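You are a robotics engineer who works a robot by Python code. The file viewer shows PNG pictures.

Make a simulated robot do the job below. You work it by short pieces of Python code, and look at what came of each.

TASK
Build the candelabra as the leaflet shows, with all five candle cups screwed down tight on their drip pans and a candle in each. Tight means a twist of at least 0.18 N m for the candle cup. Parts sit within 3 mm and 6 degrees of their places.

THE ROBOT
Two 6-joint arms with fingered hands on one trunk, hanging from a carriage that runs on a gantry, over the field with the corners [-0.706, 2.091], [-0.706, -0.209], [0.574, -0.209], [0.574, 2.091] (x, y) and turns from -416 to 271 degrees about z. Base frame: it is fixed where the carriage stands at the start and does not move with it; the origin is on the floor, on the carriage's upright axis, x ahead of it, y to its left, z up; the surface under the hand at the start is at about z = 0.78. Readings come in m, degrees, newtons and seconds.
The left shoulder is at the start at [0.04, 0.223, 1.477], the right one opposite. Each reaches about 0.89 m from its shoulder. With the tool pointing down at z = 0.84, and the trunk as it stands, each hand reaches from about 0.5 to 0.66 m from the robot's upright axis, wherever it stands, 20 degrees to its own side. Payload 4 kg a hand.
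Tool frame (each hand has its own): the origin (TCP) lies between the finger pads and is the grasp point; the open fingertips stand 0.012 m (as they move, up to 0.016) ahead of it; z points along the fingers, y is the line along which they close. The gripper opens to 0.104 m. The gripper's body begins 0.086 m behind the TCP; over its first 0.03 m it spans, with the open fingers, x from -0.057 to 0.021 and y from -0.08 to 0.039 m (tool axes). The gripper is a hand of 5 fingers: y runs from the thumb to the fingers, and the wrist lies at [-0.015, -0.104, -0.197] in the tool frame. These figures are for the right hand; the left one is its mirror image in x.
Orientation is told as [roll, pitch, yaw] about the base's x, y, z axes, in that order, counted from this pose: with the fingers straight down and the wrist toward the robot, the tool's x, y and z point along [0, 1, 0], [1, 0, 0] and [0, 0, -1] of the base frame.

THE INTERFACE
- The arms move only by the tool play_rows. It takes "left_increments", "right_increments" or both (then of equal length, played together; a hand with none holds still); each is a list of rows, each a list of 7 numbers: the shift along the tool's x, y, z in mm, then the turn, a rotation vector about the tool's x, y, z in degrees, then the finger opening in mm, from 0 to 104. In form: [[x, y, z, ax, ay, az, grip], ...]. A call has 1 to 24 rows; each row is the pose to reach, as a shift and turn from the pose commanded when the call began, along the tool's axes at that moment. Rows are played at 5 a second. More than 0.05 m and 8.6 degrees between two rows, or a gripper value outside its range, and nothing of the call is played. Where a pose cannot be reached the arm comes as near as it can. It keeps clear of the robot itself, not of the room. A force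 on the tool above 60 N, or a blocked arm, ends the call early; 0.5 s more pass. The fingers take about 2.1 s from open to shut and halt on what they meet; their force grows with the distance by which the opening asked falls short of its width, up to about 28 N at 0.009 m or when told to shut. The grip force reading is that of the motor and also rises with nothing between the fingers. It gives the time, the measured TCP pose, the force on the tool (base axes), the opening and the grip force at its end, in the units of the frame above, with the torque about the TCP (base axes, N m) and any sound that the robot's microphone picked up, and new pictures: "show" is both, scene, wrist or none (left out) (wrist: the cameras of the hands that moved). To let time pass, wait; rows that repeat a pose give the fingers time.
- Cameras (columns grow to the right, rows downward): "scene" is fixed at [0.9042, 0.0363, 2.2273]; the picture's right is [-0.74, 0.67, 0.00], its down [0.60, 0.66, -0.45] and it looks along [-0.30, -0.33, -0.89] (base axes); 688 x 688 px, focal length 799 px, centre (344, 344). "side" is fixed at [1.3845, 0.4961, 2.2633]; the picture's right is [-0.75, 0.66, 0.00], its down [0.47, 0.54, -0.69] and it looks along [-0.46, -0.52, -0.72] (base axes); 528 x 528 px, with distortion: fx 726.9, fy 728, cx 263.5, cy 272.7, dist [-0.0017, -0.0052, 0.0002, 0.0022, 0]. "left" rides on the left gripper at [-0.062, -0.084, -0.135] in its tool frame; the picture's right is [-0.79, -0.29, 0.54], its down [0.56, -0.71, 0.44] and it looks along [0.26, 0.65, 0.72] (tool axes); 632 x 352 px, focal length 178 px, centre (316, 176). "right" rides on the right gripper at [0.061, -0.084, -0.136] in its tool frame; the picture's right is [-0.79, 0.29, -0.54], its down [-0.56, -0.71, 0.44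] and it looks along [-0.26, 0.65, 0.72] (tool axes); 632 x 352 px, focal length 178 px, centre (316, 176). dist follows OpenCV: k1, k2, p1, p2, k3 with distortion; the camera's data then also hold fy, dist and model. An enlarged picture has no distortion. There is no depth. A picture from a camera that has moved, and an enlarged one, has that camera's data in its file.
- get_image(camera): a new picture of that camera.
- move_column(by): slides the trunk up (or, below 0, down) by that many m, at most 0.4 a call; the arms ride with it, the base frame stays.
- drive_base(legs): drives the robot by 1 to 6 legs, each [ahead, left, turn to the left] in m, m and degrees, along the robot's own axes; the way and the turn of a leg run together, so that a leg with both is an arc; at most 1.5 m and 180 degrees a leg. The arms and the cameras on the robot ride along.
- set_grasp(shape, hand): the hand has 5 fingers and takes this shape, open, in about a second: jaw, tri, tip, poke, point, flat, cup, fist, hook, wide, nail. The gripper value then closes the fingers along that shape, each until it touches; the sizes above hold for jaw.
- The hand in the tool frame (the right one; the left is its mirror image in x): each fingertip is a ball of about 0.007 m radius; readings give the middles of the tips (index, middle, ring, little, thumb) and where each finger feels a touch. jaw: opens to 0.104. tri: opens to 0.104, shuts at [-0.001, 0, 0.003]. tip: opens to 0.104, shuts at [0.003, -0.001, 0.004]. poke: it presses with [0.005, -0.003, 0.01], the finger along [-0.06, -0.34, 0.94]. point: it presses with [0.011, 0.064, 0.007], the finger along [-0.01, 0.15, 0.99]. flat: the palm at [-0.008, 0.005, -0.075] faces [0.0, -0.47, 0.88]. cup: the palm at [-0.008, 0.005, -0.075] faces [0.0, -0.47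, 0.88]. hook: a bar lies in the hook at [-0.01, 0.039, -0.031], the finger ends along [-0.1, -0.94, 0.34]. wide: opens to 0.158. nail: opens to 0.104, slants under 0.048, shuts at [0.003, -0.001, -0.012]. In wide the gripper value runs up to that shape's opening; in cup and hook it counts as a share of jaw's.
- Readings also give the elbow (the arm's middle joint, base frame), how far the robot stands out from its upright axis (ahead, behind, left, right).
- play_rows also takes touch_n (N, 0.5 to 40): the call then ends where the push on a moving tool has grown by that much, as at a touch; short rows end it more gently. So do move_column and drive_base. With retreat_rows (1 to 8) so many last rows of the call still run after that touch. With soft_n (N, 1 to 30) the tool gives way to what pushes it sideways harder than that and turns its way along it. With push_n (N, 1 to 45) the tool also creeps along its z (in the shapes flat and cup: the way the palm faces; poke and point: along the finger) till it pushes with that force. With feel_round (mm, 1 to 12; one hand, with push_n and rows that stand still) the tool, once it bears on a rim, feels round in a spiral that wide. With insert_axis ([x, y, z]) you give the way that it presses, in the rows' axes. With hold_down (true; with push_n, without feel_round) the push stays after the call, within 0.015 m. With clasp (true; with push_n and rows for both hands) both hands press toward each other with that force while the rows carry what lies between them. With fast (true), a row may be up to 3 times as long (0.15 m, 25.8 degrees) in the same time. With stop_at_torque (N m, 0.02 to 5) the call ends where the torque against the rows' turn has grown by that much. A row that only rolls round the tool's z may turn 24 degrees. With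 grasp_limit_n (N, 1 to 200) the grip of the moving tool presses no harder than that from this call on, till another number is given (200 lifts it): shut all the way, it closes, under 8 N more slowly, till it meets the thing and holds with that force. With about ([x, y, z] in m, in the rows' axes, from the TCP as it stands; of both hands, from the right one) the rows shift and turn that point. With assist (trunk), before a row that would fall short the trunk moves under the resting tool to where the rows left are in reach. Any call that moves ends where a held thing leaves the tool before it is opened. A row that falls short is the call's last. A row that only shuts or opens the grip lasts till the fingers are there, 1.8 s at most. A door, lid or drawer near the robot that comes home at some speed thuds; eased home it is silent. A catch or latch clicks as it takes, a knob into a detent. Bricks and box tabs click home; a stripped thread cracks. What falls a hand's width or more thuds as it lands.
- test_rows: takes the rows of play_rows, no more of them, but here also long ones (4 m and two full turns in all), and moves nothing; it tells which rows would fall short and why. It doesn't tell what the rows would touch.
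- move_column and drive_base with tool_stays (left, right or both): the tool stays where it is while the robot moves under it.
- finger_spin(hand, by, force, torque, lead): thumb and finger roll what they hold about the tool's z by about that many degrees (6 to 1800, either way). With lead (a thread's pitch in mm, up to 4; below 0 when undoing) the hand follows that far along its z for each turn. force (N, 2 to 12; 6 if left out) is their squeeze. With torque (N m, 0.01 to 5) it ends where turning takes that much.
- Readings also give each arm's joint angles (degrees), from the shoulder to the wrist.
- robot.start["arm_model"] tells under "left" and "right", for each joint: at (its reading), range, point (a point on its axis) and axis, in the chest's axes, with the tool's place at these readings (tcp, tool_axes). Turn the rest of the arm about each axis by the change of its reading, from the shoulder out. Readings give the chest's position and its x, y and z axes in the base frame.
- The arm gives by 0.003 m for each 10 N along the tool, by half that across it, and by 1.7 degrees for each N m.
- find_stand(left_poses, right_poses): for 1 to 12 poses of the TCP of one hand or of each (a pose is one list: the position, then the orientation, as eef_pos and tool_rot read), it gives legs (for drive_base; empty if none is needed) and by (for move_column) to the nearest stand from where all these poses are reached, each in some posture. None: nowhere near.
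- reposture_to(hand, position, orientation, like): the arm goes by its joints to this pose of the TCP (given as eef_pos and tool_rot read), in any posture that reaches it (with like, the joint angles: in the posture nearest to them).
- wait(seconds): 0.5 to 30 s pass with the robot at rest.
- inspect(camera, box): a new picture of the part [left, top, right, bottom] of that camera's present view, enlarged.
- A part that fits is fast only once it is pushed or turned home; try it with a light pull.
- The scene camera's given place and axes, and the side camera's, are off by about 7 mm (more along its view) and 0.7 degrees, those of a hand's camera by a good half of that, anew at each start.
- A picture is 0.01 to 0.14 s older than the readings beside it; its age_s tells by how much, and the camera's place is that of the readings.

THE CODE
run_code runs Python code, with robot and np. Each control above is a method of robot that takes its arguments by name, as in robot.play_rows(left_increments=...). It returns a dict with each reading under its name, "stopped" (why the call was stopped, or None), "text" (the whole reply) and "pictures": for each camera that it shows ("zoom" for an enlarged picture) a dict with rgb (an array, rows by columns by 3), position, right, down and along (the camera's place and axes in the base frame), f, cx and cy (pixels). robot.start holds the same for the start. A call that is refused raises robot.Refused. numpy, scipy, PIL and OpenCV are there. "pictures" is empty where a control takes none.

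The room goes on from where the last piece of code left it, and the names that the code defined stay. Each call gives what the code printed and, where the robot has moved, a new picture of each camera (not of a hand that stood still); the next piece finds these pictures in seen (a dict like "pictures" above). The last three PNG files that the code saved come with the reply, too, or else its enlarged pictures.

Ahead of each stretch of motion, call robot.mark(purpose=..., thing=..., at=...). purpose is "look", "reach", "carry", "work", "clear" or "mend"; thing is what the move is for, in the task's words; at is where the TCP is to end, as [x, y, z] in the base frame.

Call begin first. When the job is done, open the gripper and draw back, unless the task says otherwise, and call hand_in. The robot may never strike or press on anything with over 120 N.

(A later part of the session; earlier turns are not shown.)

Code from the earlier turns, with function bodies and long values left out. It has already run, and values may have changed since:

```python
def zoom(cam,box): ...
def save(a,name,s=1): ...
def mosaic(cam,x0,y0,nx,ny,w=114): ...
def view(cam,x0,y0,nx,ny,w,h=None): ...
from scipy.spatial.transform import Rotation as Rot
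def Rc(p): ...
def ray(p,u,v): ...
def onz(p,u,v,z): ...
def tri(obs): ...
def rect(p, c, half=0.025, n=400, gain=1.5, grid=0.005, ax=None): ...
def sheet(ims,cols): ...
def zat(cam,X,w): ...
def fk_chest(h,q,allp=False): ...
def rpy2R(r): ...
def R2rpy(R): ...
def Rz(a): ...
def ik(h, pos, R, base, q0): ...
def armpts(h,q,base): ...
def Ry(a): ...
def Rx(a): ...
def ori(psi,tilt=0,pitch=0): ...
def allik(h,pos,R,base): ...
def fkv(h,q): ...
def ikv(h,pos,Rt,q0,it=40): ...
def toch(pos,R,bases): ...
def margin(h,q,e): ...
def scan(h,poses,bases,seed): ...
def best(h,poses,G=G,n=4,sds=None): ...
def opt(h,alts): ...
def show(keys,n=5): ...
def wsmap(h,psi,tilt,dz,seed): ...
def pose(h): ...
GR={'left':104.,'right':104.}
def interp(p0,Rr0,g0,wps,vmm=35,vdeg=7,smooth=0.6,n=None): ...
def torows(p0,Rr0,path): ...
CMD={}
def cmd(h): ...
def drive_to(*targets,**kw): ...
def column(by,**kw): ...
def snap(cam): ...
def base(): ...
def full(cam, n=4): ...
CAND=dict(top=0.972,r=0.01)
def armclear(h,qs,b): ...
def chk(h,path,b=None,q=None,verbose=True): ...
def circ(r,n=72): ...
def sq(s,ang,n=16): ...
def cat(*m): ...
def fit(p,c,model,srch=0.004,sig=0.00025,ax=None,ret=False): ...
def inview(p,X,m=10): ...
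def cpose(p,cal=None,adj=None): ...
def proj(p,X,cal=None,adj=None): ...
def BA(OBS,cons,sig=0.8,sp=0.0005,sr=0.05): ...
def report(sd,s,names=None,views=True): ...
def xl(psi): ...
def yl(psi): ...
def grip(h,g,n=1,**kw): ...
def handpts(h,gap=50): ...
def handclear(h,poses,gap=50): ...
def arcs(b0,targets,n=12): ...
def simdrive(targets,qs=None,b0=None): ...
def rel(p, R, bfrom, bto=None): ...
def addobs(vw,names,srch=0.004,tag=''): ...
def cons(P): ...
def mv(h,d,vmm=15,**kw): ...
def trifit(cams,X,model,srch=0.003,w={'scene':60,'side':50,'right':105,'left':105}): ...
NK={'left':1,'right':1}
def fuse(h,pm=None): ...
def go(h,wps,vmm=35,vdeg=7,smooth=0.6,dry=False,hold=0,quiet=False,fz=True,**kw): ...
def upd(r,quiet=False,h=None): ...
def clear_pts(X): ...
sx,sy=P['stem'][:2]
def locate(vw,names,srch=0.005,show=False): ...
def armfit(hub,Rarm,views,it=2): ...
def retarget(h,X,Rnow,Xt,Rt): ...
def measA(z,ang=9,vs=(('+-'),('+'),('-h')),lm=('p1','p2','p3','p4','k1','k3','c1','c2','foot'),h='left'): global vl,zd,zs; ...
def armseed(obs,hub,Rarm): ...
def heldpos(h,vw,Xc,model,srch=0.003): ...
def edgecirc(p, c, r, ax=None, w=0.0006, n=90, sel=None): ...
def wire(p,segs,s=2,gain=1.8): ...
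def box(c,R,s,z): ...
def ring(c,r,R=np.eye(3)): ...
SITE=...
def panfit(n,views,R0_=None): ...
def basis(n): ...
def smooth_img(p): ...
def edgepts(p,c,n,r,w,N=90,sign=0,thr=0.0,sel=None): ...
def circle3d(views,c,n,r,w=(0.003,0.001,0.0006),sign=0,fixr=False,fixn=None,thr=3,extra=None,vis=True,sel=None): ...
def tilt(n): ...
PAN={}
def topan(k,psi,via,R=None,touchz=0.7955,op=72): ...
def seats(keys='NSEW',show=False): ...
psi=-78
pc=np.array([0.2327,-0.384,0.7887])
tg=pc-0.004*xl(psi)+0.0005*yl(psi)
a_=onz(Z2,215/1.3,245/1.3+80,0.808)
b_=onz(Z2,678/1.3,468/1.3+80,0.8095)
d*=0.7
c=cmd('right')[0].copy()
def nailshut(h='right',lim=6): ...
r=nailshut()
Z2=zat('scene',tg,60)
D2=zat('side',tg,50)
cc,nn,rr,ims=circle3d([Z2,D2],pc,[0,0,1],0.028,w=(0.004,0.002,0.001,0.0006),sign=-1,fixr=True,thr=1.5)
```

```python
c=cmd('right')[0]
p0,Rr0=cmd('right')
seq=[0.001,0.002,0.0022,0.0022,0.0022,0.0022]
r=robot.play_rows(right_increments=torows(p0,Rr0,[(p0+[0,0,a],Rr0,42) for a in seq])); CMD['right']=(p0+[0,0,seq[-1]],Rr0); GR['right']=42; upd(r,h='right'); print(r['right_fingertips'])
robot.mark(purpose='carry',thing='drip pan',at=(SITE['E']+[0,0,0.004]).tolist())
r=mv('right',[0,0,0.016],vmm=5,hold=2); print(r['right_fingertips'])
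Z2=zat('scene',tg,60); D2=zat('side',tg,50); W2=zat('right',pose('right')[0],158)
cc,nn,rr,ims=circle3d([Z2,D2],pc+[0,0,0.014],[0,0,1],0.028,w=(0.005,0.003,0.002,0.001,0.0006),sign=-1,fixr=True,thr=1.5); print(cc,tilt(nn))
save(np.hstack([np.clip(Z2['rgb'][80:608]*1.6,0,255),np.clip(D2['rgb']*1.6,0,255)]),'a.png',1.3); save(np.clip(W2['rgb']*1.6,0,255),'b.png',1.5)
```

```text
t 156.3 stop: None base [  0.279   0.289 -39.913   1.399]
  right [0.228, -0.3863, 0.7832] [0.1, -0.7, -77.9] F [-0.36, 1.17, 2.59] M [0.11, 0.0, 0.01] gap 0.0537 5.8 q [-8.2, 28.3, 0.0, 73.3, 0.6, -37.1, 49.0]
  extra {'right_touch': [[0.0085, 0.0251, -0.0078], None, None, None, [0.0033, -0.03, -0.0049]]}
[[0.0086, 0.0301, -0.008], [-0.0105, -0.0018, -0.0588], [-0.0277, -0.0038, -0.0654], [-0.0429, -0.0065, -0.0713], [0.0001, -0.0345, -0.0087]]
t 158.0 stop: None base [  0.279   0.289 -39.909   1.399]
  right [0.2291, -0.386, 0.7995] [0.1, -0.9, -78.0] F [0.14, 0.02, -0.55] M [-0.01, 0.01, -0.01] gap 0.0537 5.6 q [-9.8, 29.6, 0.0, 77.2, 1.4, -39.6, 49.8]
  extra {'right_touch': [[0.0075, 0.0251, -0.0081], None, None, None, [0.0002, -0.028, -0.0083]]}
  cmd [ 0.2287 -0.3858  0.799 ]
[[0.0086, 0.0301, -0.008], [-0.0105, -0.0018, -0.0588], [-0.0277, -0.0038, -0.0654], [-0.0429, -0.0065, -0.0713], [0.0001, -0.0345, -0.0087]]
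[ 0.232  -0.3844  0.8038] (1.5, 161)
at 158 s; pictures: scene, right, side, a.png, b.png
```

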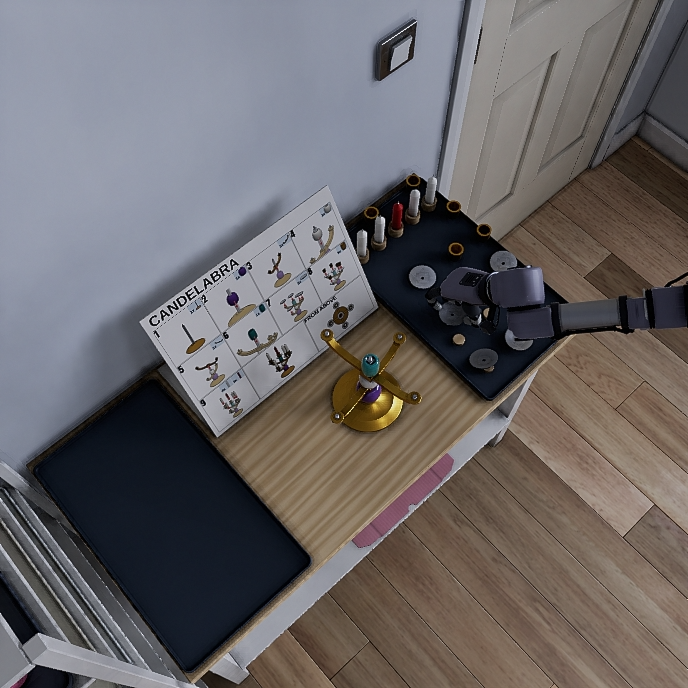

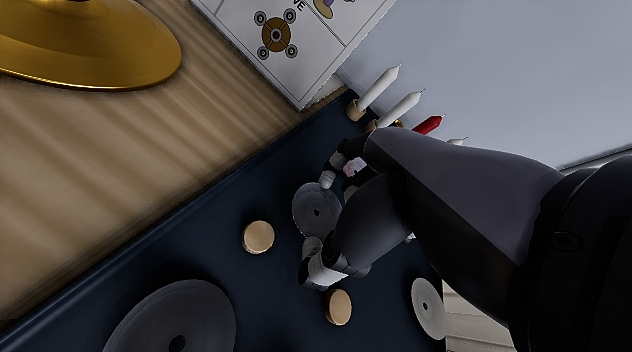

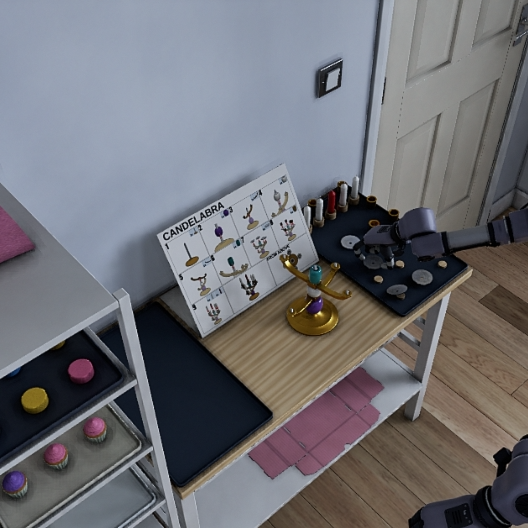

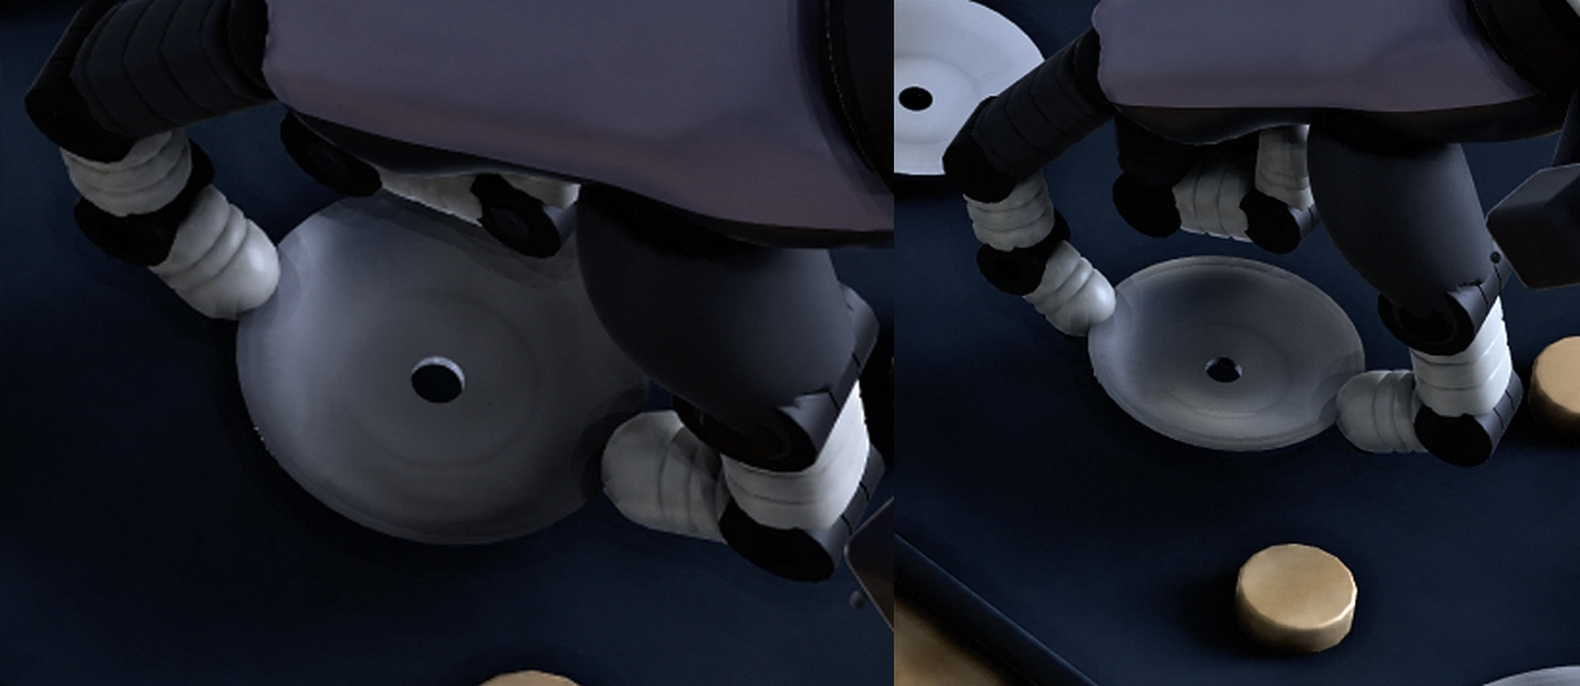

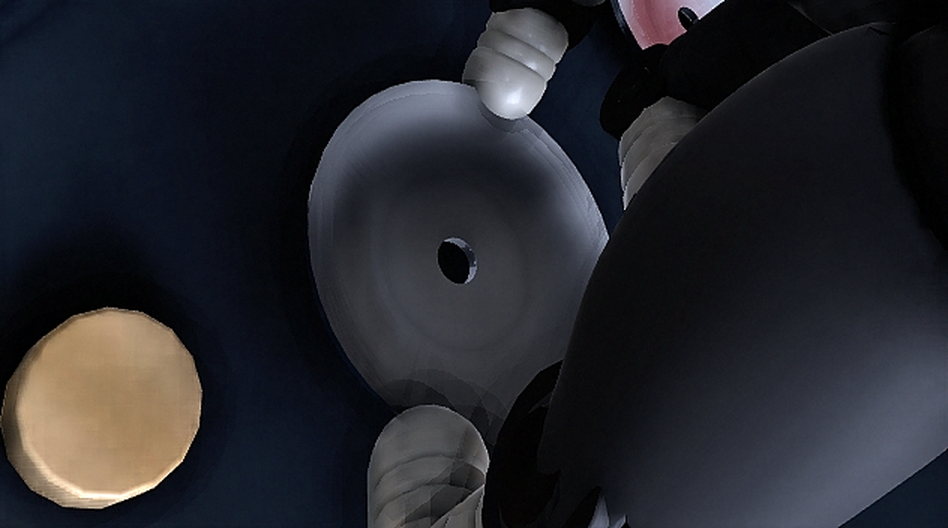

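```python
def held_set(c,n):
    p,R=cmd('right'); HELD.update(c=R.T@(c-p),n=R.T@n)
HELD={}; held_set(cc,nn); print(HELD)
def align_R(psi,nT):
    R=ori(psi); n=R@nT; ax=np.cross(n,[0,0,1.]); 
    return Rot.from_rotvec(ax/max(np.linalg.norm(ax),1e-9)*np.arcsin(np.linalg.norm(ax))).as_matrix()@R
def held_pose(X,psi):
    R=align_R(psi,HELD['n']); return np.array(X)-R@HELD['c'],R
def panmeas(r_=0.028,w=(0.004,0.002,0.001,0.0006),cams=('scene','side'),sign=0):
    p,R=cmd('right'); c0=p+R@HELD['c']; n0=R@HELD['n']
    vs=[zat(k,c0,{'scene':60,'side':50,'right':158}[k]) for k in cams]
    c,n,_,ims=circle3d(vs,c0,n0,r_,w=w,fixr=True,thr=1.0,sign=sign); print(' pan',c,tilt(n),'vs expected',((c-c0)*1000).round(1))
    return c,n,ims,vs
X=SITE['E']+[0,0,0.0225]; pt,Rt=held_pose(X,-80)
w=[([0.26,-0.38,0.90],),([0.33,-0.375,0.985],),([0.50,-0.358,1.01],Rt),(pt+[0,0,0.07],),(pt,None,None,18)]
go('right',w,dry=True,vmm=30); r=go('right',w,vmm=30)
cc,nn,ims,vs=panmeas(); print(SITE['E'])
save(sheet(ims,2),'a.png'); save(np.hstack([np.clip(vs[0]['rgb'][80:608]*1.6,0,255),np.clip(vs[1]['rgb']*1.6,0,255)]),'b.png',1.2)
```

```text
{'c': array([ 0.0035, -0.0006, -0.0048]), 'n': array([-0.0216,  0.0031, -0.9998])}
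 chk 22 rows; margins [36, 40, 45, 48, 44, 41, 38, 37, 35, 33, 32, 31, 29, 26, 23, 20, 19, 18, 19, 19, 19, 19] q end [ 30.  -4.  58. -31. -62.  49.] max step 6.0 elbow [ 0.3319 -0.0178  1.1162] wrist [ 0.5423 -0.2498  1.1026]
 arm clearance {'wall': 0.341, 'shelf': 0.425, 'leaf': 0.231, 'cand': 0.039, 'table': 0.132}
 hand {'wall': 0.252, 'shelf': 0.418, 'leaf': 0.108, 'cand': 0.0, 'table': 0.005}
t 162.8 stop: None base [  0.279   0.289 -39.909   1.399]
  right [0.5709, -0.3519, 0.9061] [-1.0, -0.3, -79.9] F [0.4, -0.7, 0.2] M [0.0, 0.0, -0.02] gap 0.0537 5.8 q [29.5, -3.4, 0.0, 58.6, -30.7, -62.1, 48.9]
  extra {'right_touch': [[0.0083, 0.0249, -0.0076], None, None, None, [0.0011, -0.0276, -0.0083]]}
  cmd [ 0.5711 -0.3515  0.9055]
 pan [ 0.5743 -0.3508  0.9121] (1.0, 174) vs expected [-0.2 -0.6  2. ]
[ 0.5746 -0.3501  0.8875]
at 163 s; pictures: scene, right, side, a.png, b.png
```

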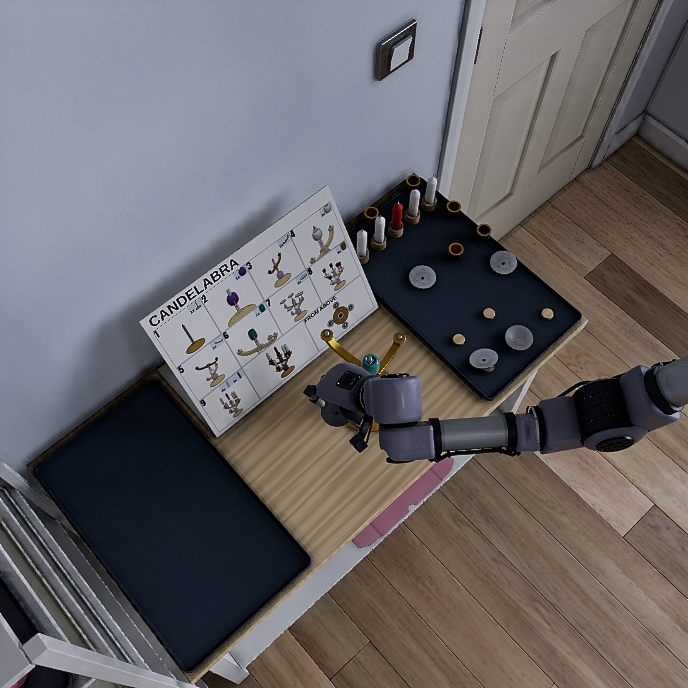

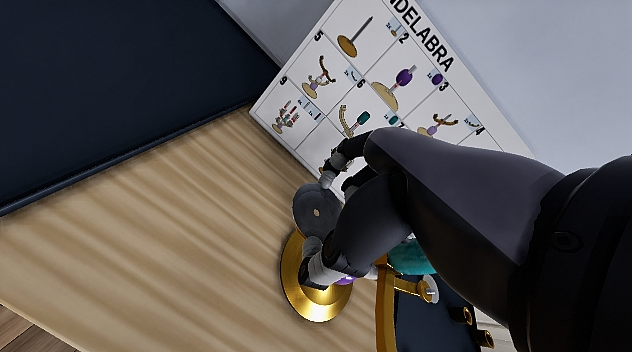

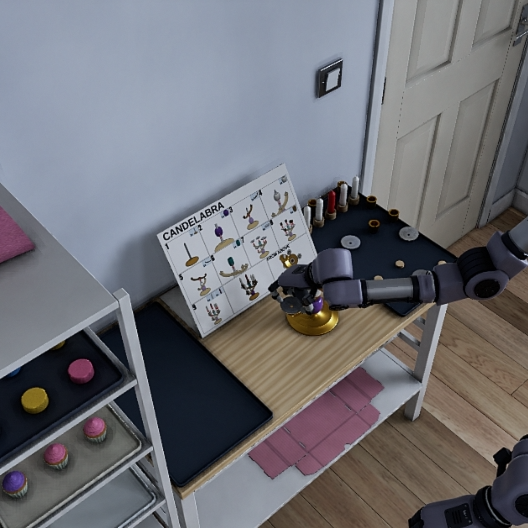

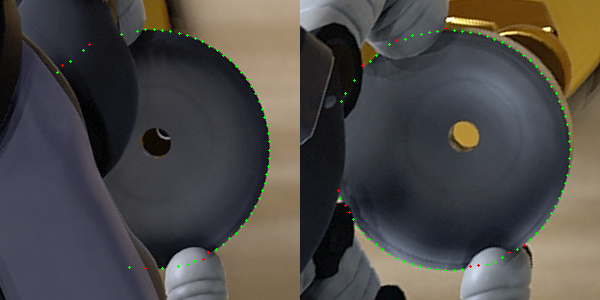

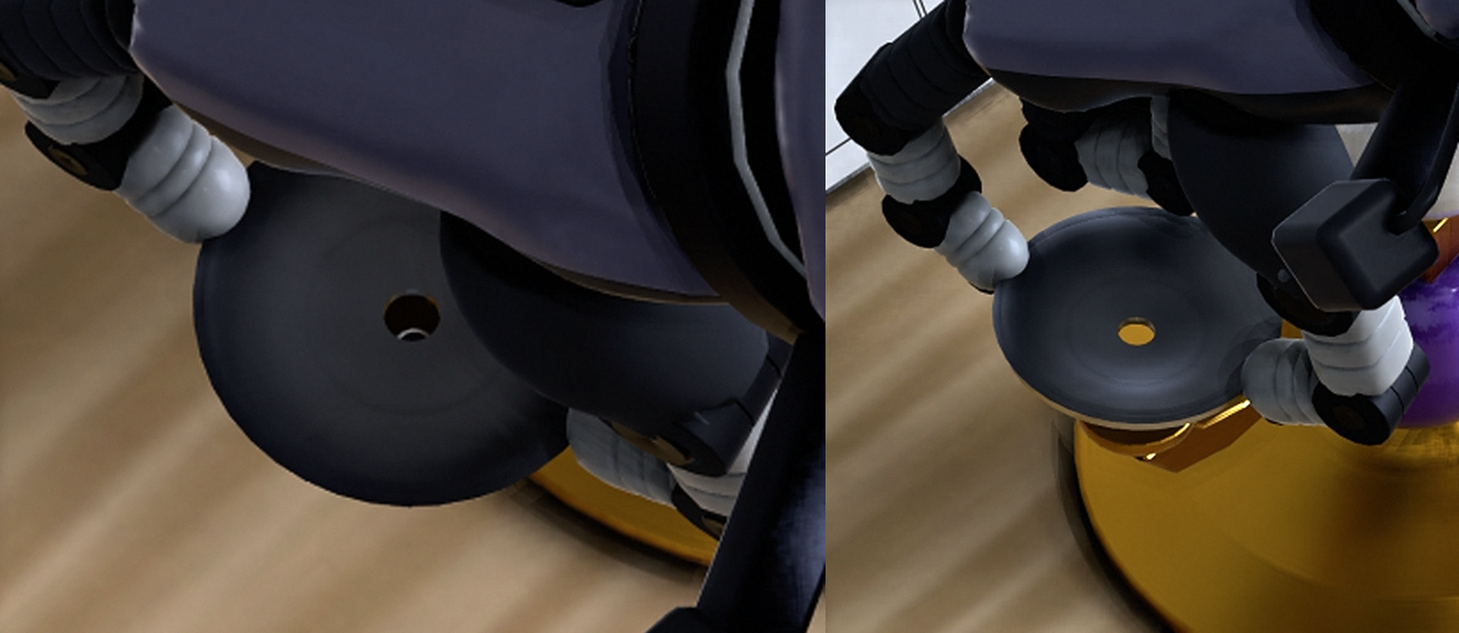

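```python
print(pose('right'), cmd('right'), GR, HELD, SITE, PAN)
```

```text
(array([ 0.5709, -0.3519,  0.9061]), array([[ 0.9844,  0.1754, -0.0163],
       [ 0.1753, -0.9845, -0.0082],
       [-0.0175,  0.0052, -0.9998]])) (array([ 0.5711, -0.3515,  0.9055]), array([[ 0.9845,  0.174 , -0.0198],
       [ 0.1739, -0.9847, -0.0071],
       [-0.0207,  0.0035, -0.9998]])) {'left': np.float64(44.0), 'right': np.float64(42.0)} {'c': array([ 0.0035, -0.0006, -0.0048]), 'n': array([-0.0216,  0.0031, -0.9998])} {'C': array([ 0.4787, -0.3698,  0.9595]), 'N': array([ 0.4638, -0.2731,  0.9365]), 'S': array([ 0.4946, -0.4662,  0.9365]), 'E': array([ 0.5746, -0.3501,  0.8875]), 'W': array([ 0.3825, -0.3895,  0.8875])} {'p1': (array([ 0.2097, -0.4914,  0.7887]), array([0.0009, 0.0006, 1.    ]), np.float64(0.02809463100058288)), 'p2': (array([ 0.0588, -0.4022,  0.7897]), array([ 0.0775, -0.0136,  0.9969]), np.float64(0.028029161642711947)), 'p3': (array([ 0.2337, -0.3891,  0.7888]), array([0.0018, 0.0024, 1.    ]), np.float64(0.028070525869131974)), 'p4': (array([ 0.1695, -0.2589,  0.797 ]), array([ 0.0009, -0.0018,  1.    ]), np.float64(0.02803034801804381)), 'p5': (array([ 0.2549, -0.2736,  0.7956]), array([-0.0782, -0.4377,  0.8957]), np.float64(0.02803908520147568))}
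at 163 s; pictures: none, as the robot has not moved
```

```python
c,n,ims,vs=panmeas()
save(vs[0]['rgb'],'a.png',1); save(vs[1]['rgb'],'b.png',1)
p=robot.get_image(camera='scene')['pictures']['scene']; save(p['rgb'],'c.png',1)
```

```text
pan [ 0.5736 -0.3517  0.9097] (2.8, 110) vs expected [-1.  -1.5 -0.4]
at 163 s; pictures: a.png, b.png, c.png
```

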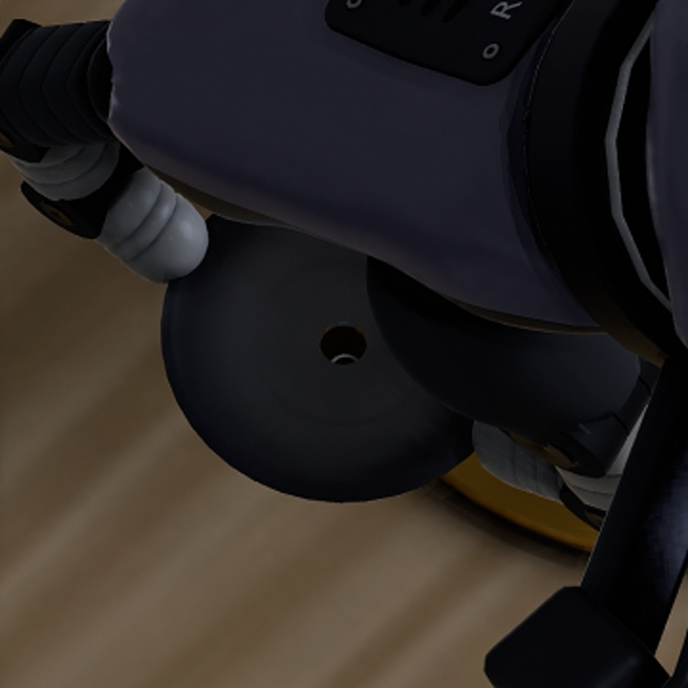

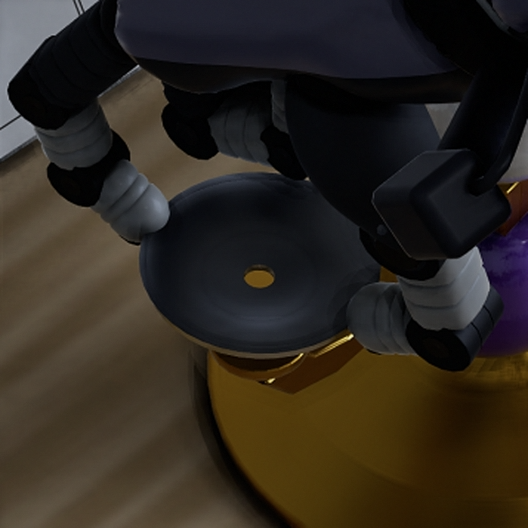

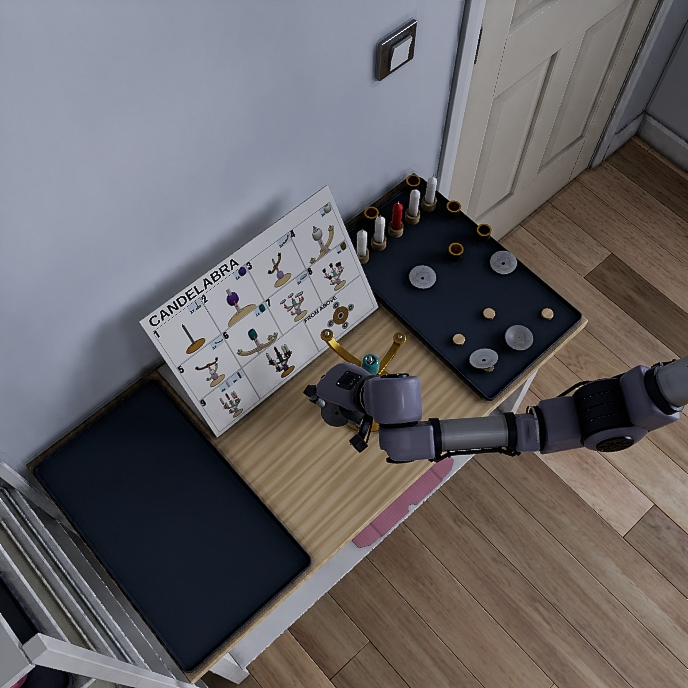

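```python
obs,ims,_=trifit(vs,np.array([0.5743,-0.3508,0.9071]),circ(0.0035),0.002)
X,e=tri(obs); print(X,e*1000)
c,n,r,ims2=circle3d(vs,[0.5743,-0.3508,0.9121],[0,0,1],0.028,w=(0.001,0.0006),fixr=True,thr=1.0); print(c,tilt(n))
save(sheet(ims+ims2,2),'a.png',1.3)
z=zat('scene',PAN['p4'][0],90); z2=zat('side',PAN['p4'][0],70); save(z['rgb'],'b.png'); save(z2['rgb'],'c.png')
```

```text
   scene [ 0.5747 -0.3504  0.9071] 2.79
   side [ 0.5744 -0.3509  0.9071] 3.15
[ 0.575  -0.3501  0.9083] [0.0904 0.0904]
[ 0.5743 -0.3508  0.9121] (1.1, 173)
at 163 s; pictures: a.png, b.png, c.png
```

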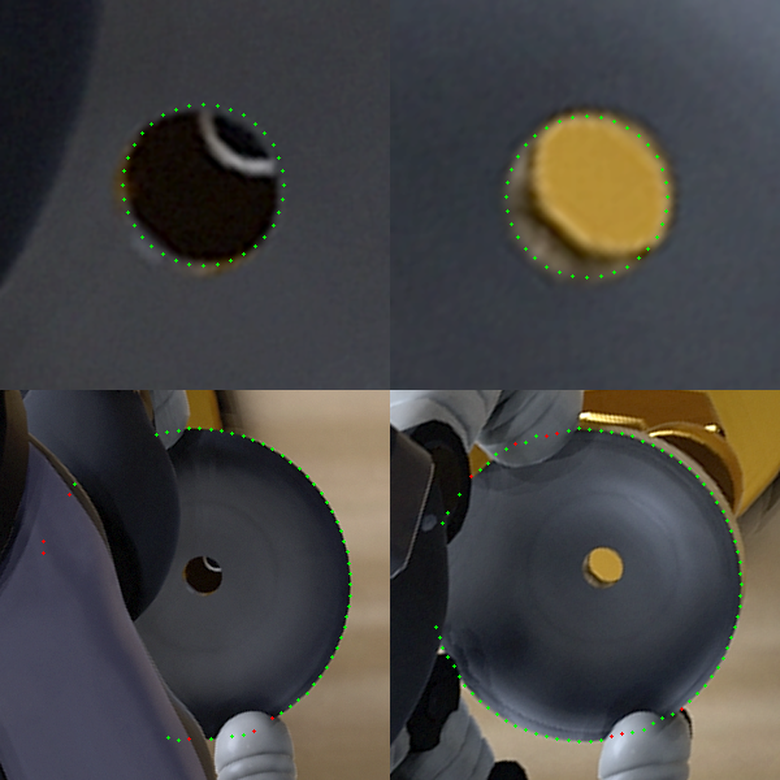

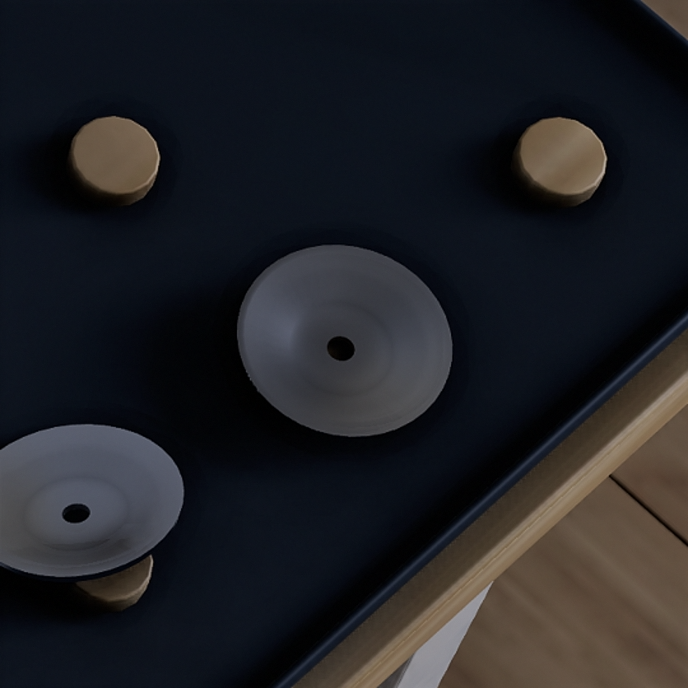

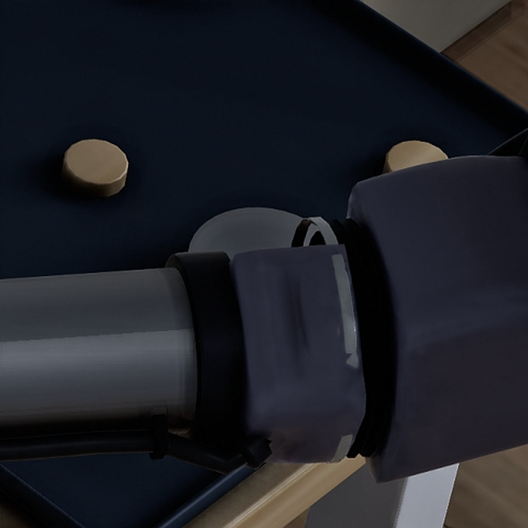

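```python
held_set(np.array([0.5745,-0.3505,0.9121]),np.array([-0.018,0.002,1.]))
p0,R0_=cmd('right')
tg=p0+np.array([0.0001,0.0004,-0.0185])
robot.mark(purpose='carry',thing='drip pan',at=tg.tolist())
r=go('right',[(p0+[0.0001,0.0004,-0.005],None,None,6),(tg,None,None,3)],touch_n=1.5,smooth=0.3)
c,n,ims,vs=panmeas(w=(0.0015,0.001,0.0006))
save(vs[0]['rgb'],'a.png',1); save(vs[1]['rgb'],'b.png',1); save(sheet(ims,2),'c.png')
```

```text
t 165.1 stop: stopped in row 7 (right hand): the force on the tool changed by as much as was asked; the commanded pose now lies on the row's line, as far along as the tool got base [  0.279   0.289 -39.909   1.399]
  right [0.5714, -0.3513, 0.8889] [-1.0, -0.3, -79.9] F [0.1, 0.6, 0.5] M [0.02, -0.01, 0.01] gap 0.0534 6.4 q [29.8, -3.3, 0.0, 54.7, -31.7, -59.0, 51.0]
  extra {'right_touch': [[0.0081, 0.026, -0.0078], None, None, None, [0.0025, -0.0263, -0.008]]}
  cmd [ 0.5712 -0.3511  0.8889]
 pan [ 0.5757 -0.3504  0.8955] (0.6, -51) vs expected [ 1.1 -0.3  0. ]
at 165 s; pictures: scene, right, side, a.png, b.png, c.png
```

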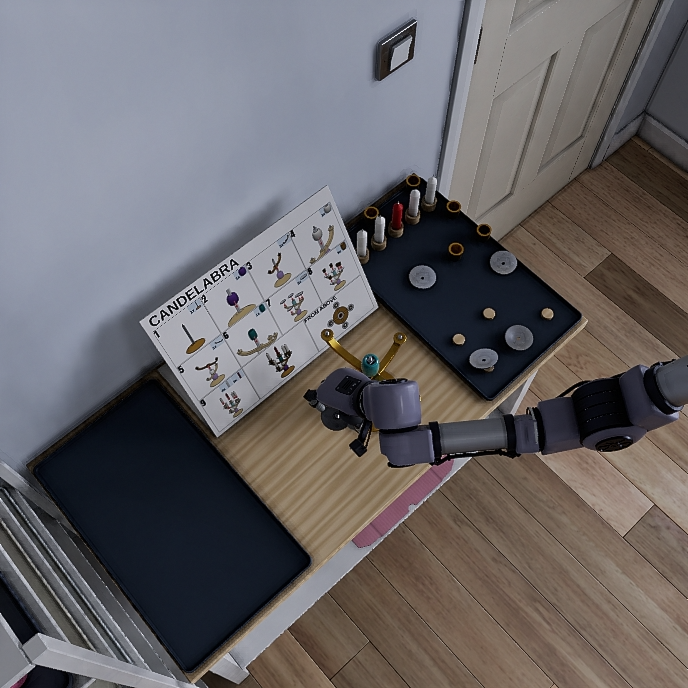

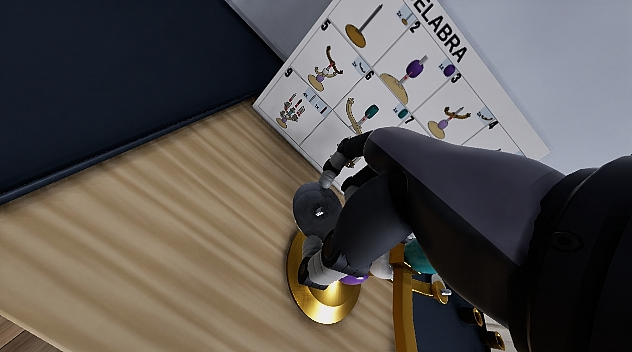

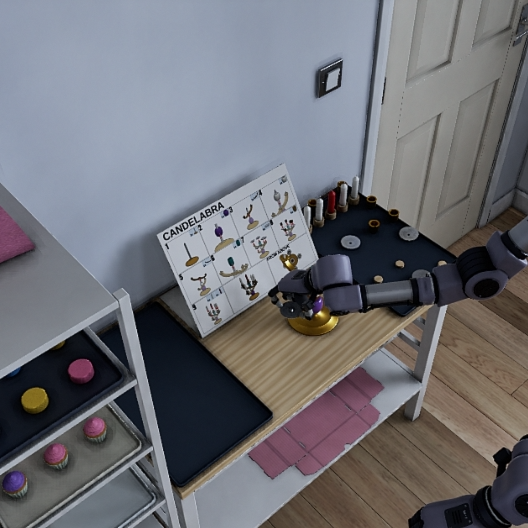

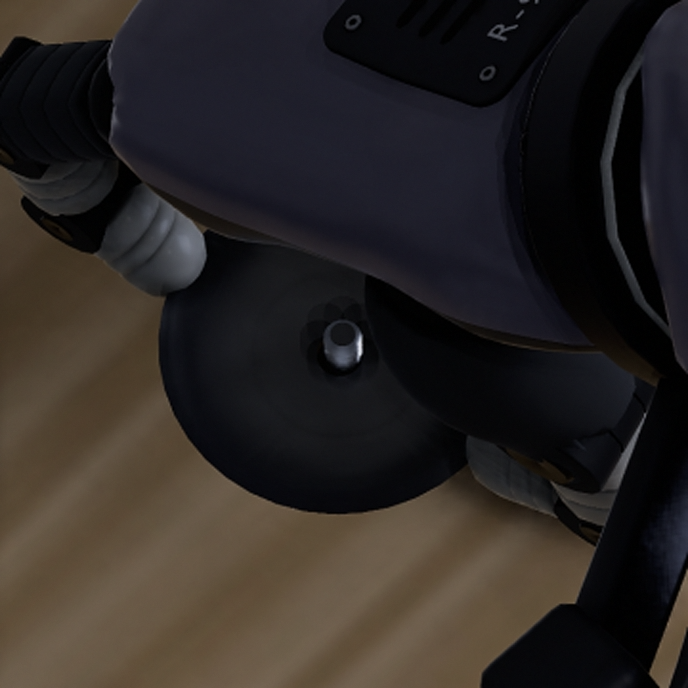

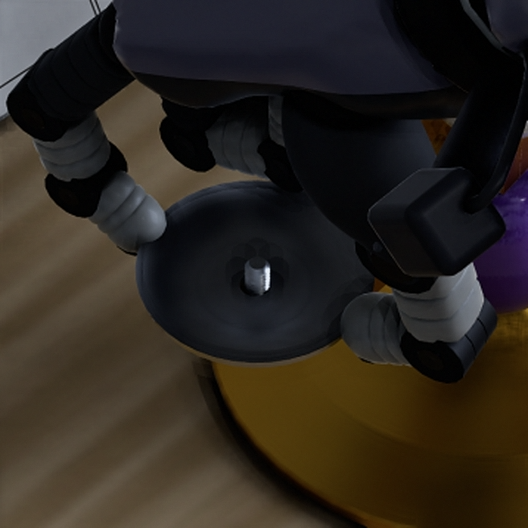

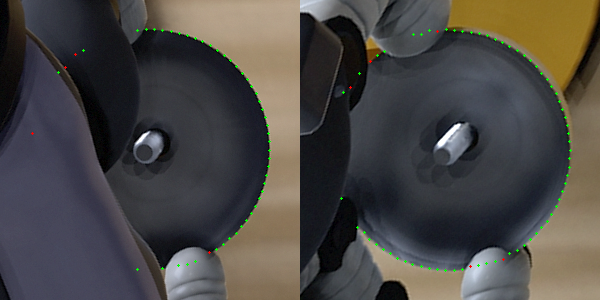

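```python
p0,R0_=cmd('right')
tg=p0+np.array([0.0,-0.0047,0.0002])
robot.mark(purpose='work',thing='lower arm',at=tg.tolist())
r=go('right',[(tg,None,None,2.5)],smooth=0.3)
def studtip(X,cams=('scene','side'),srch=0.002):
    obs,ims,vs=trifit(cams,X,circ(0.002,36),srch)
    Y,e=tri(obs); Xs=onz(*obs[0],X[2]); print(' tip',Y,(e*1000).round(2),'scene@z',Xs,'angle',np.degrees(np.arctan2(Xs[1]-sy,Xs[0]-sx)).round(2),'r',np.hypot(Xs[1]-sy,Xs[0]-sx).round(4))
    return Xs,ims,vs
Xs,ims,vs=studtip(np.array([0.5753,-0.3542,0.8985]),srch=0.003)
c,n,ims2,vs=panmeas(w=(0.0015,0.001,0.0006))
save(sheet(ims+ims2,2),'c.png')
```

```text
t 165.8 stop: None base [  0.279   0.289 -39.909   1.399]
  right [0.5704, -0.356, 0.8877] [-1.0, -0.3, -79.9] F [-0.1, -0.3, 0.8] M [-0.03, 0.03, -0.03] gap 0.0534 6.0 q [30.4, -2.9, 0.0, 53.7, -31.2, -58.5, 51.0]
  extra {'right_touch': [[0.0084, 0.0262, -0.0085], None, None, None, [0.0019, -0.0274, -0.0087]]}
  cmd [ 0.571  -0.3558  0.8888]
   scene [ 0.576  -0.3531  0.8985] 3.45
   side [ 0.5766 -0.353   0.8985] 2.66
 tip [ 0.5759 -0.3535  0.8974] [0.2 0.2] scene@z [ 0.576  -0.3531  0.8985] angle 9.76 r 0.0987
 pan [ 0.5757 -0.3542  0.8953] (1.0, -40) vs expected [ 1.2  0.6 -0.2]
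at 166 s; pictures: scene, right, side, c.png
```

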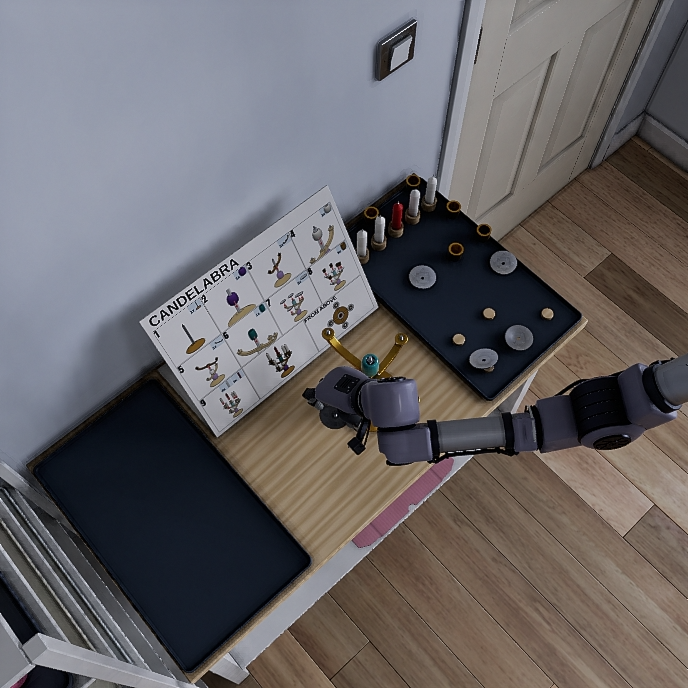

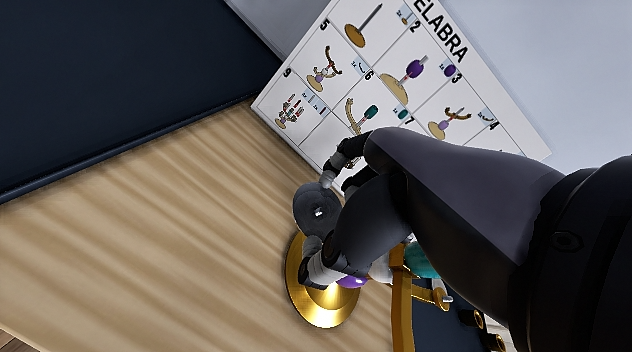

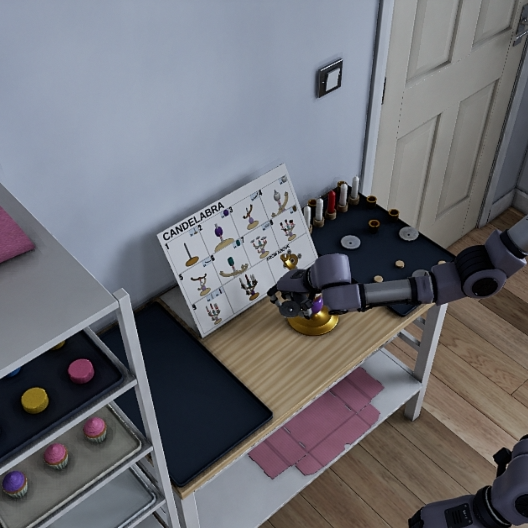

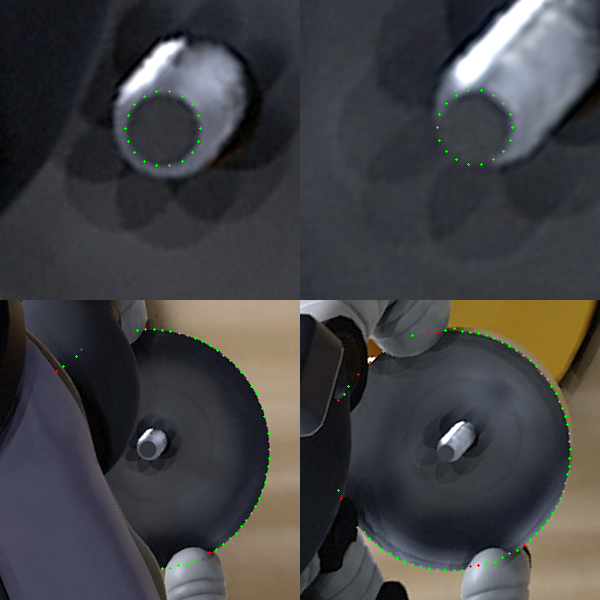

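```python
def pantcp(k,psi,z=0.7897):
    c=PAN[k][0]; return np.array([c[0],c[1],z])-0.004*xl(psi)+0.0005*yl(psi)
p0,Rr=cmd('right')
psi=-90; R=ori(psi,0,-1); tg=pantcp('p1',psi)
w1=[(p0+[0,0,0.002],None,66,4),(p0+[0,0,0.03],None,66,15),(p0+[-0.005,0,0.10],None,66)]
w2=[(np.array([0.50,-0.36,1.035]),None,66),(np.array([0.33,-0.41,1.02]),R,61),(tg+[0.015,0.015,0.12],R,61),(tg+[0,0,0.05],R,61),(tg+[0,0,0.014],R,61,20)]
pth=go('right',w1+w2,dry=True)
print(len(pth), CAND)
for x in pth[:8]: print(x[0].round(4),round(x[2],1))
```

```text
chk 24 rows; margins [19, 19, 19, 19, 19, 19, 20, 22, 25, 27, 26, 26, 26, 28, 32, 38, 44, 50, 53, 47, 40, 35, 32, 31] q end [ 10.  31.  50.   4. -36.  49.] max step 9.0 elbow [ 0.1153 -0.0991  1.116 ] wrist [ 0.1908 -0.384   0.9992]
 arm clearance {'wall': 0.239, 'shelf': 0.429, 'leaf': 0.16, 'cand': 0.023, 'table': 0.129}
 hand {'wall': 0.156, 'shelf': 0.418, 'leaf': 0.093, 'cand': 0.0, 'table': 0.002}
24 {'top': 0.97, 'r': 0.11}
[ 0.571  -0.3558  0.8891] 45.4
[ 0.571  -0.3558  0.8901] 54.9
[ 0.571  -0.3558  0.8948] 63.5
[ 0.571  -0.3558  0.9074] 65.9
[ 0.5702 -0.3558  0.9285] 66.0
[ 0.5675 -0.3558  0.9597] 66.0
[ 0.557  -0.3564  0.9896] 66.0
[ 0.5328 -0.358   1.0117] 66.0
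at 166 s; pictures: none, as the robot has not moved
```

```python
robot.mark(purpose='clear',thing='drip pan',at=(p0+[0,0,0.1]).tolist())
grip('right',65)
robot.mark(purpose='reach',thing='drip pan',at=tg.tolist())
w1=[(p0+[0,0,0.02],None,65,15),(p0+[-0.005,0,0.10],None,65)]
r=go('right',w1+w2)
zs,zd,ims=seats('NSW')
Xs,ims2,vs=studtip(np.array([0.5759,-0.3535,0.8985]),srch=0.003)
v1=zat('scene',PAN['p1'][0],90); v2=zat('side',PAN['p1'][0],70)
save(zs['rgb'],'a.png'); save(v1['rgb'],'b.png'); save(v2['rgb'],'c.png'); print(r['right_fingertips'])
```

```text
t 167.3 stop: None base [  0.279   0.289 -39.909   1.399]
  right [0.57, -0.3558, 0.8872] [-1.0, -0.3, -79.9] F [-0.05, 0.23, 0.25] M [0.0, 0.01, -0.02] gap 0.0655 0.0 q [30.4, -2.8, 0.0, 53.7, -31.2, -58.5, 51.0]
  tips [[0.0091, 0.0378, 0.0007], [-0.0106, -0.0044, -0.0487], [-0.0255, -0.0065, -0.0571], [-0.0417, -0.009, -0.0634], [0.0, -0.0401, -0.0013]]
t 172.1 stop: None base [  0.279   0.289 -39.909   1.399]
  right [0.2049, -0.4936, 0.8029] [0.0, -0.8, -89.8] F [-0.7, 0.1, 0.3] M [0.0, 0.0, -0.02] gap 0.0647 5.9 q [10.9, 31.6, 0.0, 49.6, 4.5, -35.8, 47.7]
  cmd [ 0.2056 -0.4922  0.8035]
N [ 0.4675 -0.2725  0.9359] [0.23 0.23] scene at z [ 0.4679 -0.2725  0.9365] angle 96.34
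S [ 0.4894 -0.4673  0.9352] [0.04 0.04] scene at z [ 0.4898 -0.4668  0.9365] angle -83.48
W [ 0.3814 -0.3852  0.8873] [0.08 0.08] scene at z [ 0.3814 -0.385   0.8875] angle -171.1
   scene [ 0.5769 -0.351   0.8985] 2.58
   side [ 0.576  -0.3539  0.8985] 2.11
 tip [ 0.5788 -0.3499  0.904 ] [0.73 0.73] scene@z [ 0.5769 -0.351   0.8985] angle 10.84 r 0.0999
[[0.0077, 0.0301, -0.001], [-0.0103, -0.0017, -0.0589], [-0.0273, -0.0044, -0.0652], [-0.0426, -0.0073, -0.0706], [0.0017, -0.0313, -0.003]]
at 172 s; pictures: scene, right, side, a.png, b.png, c.png
```

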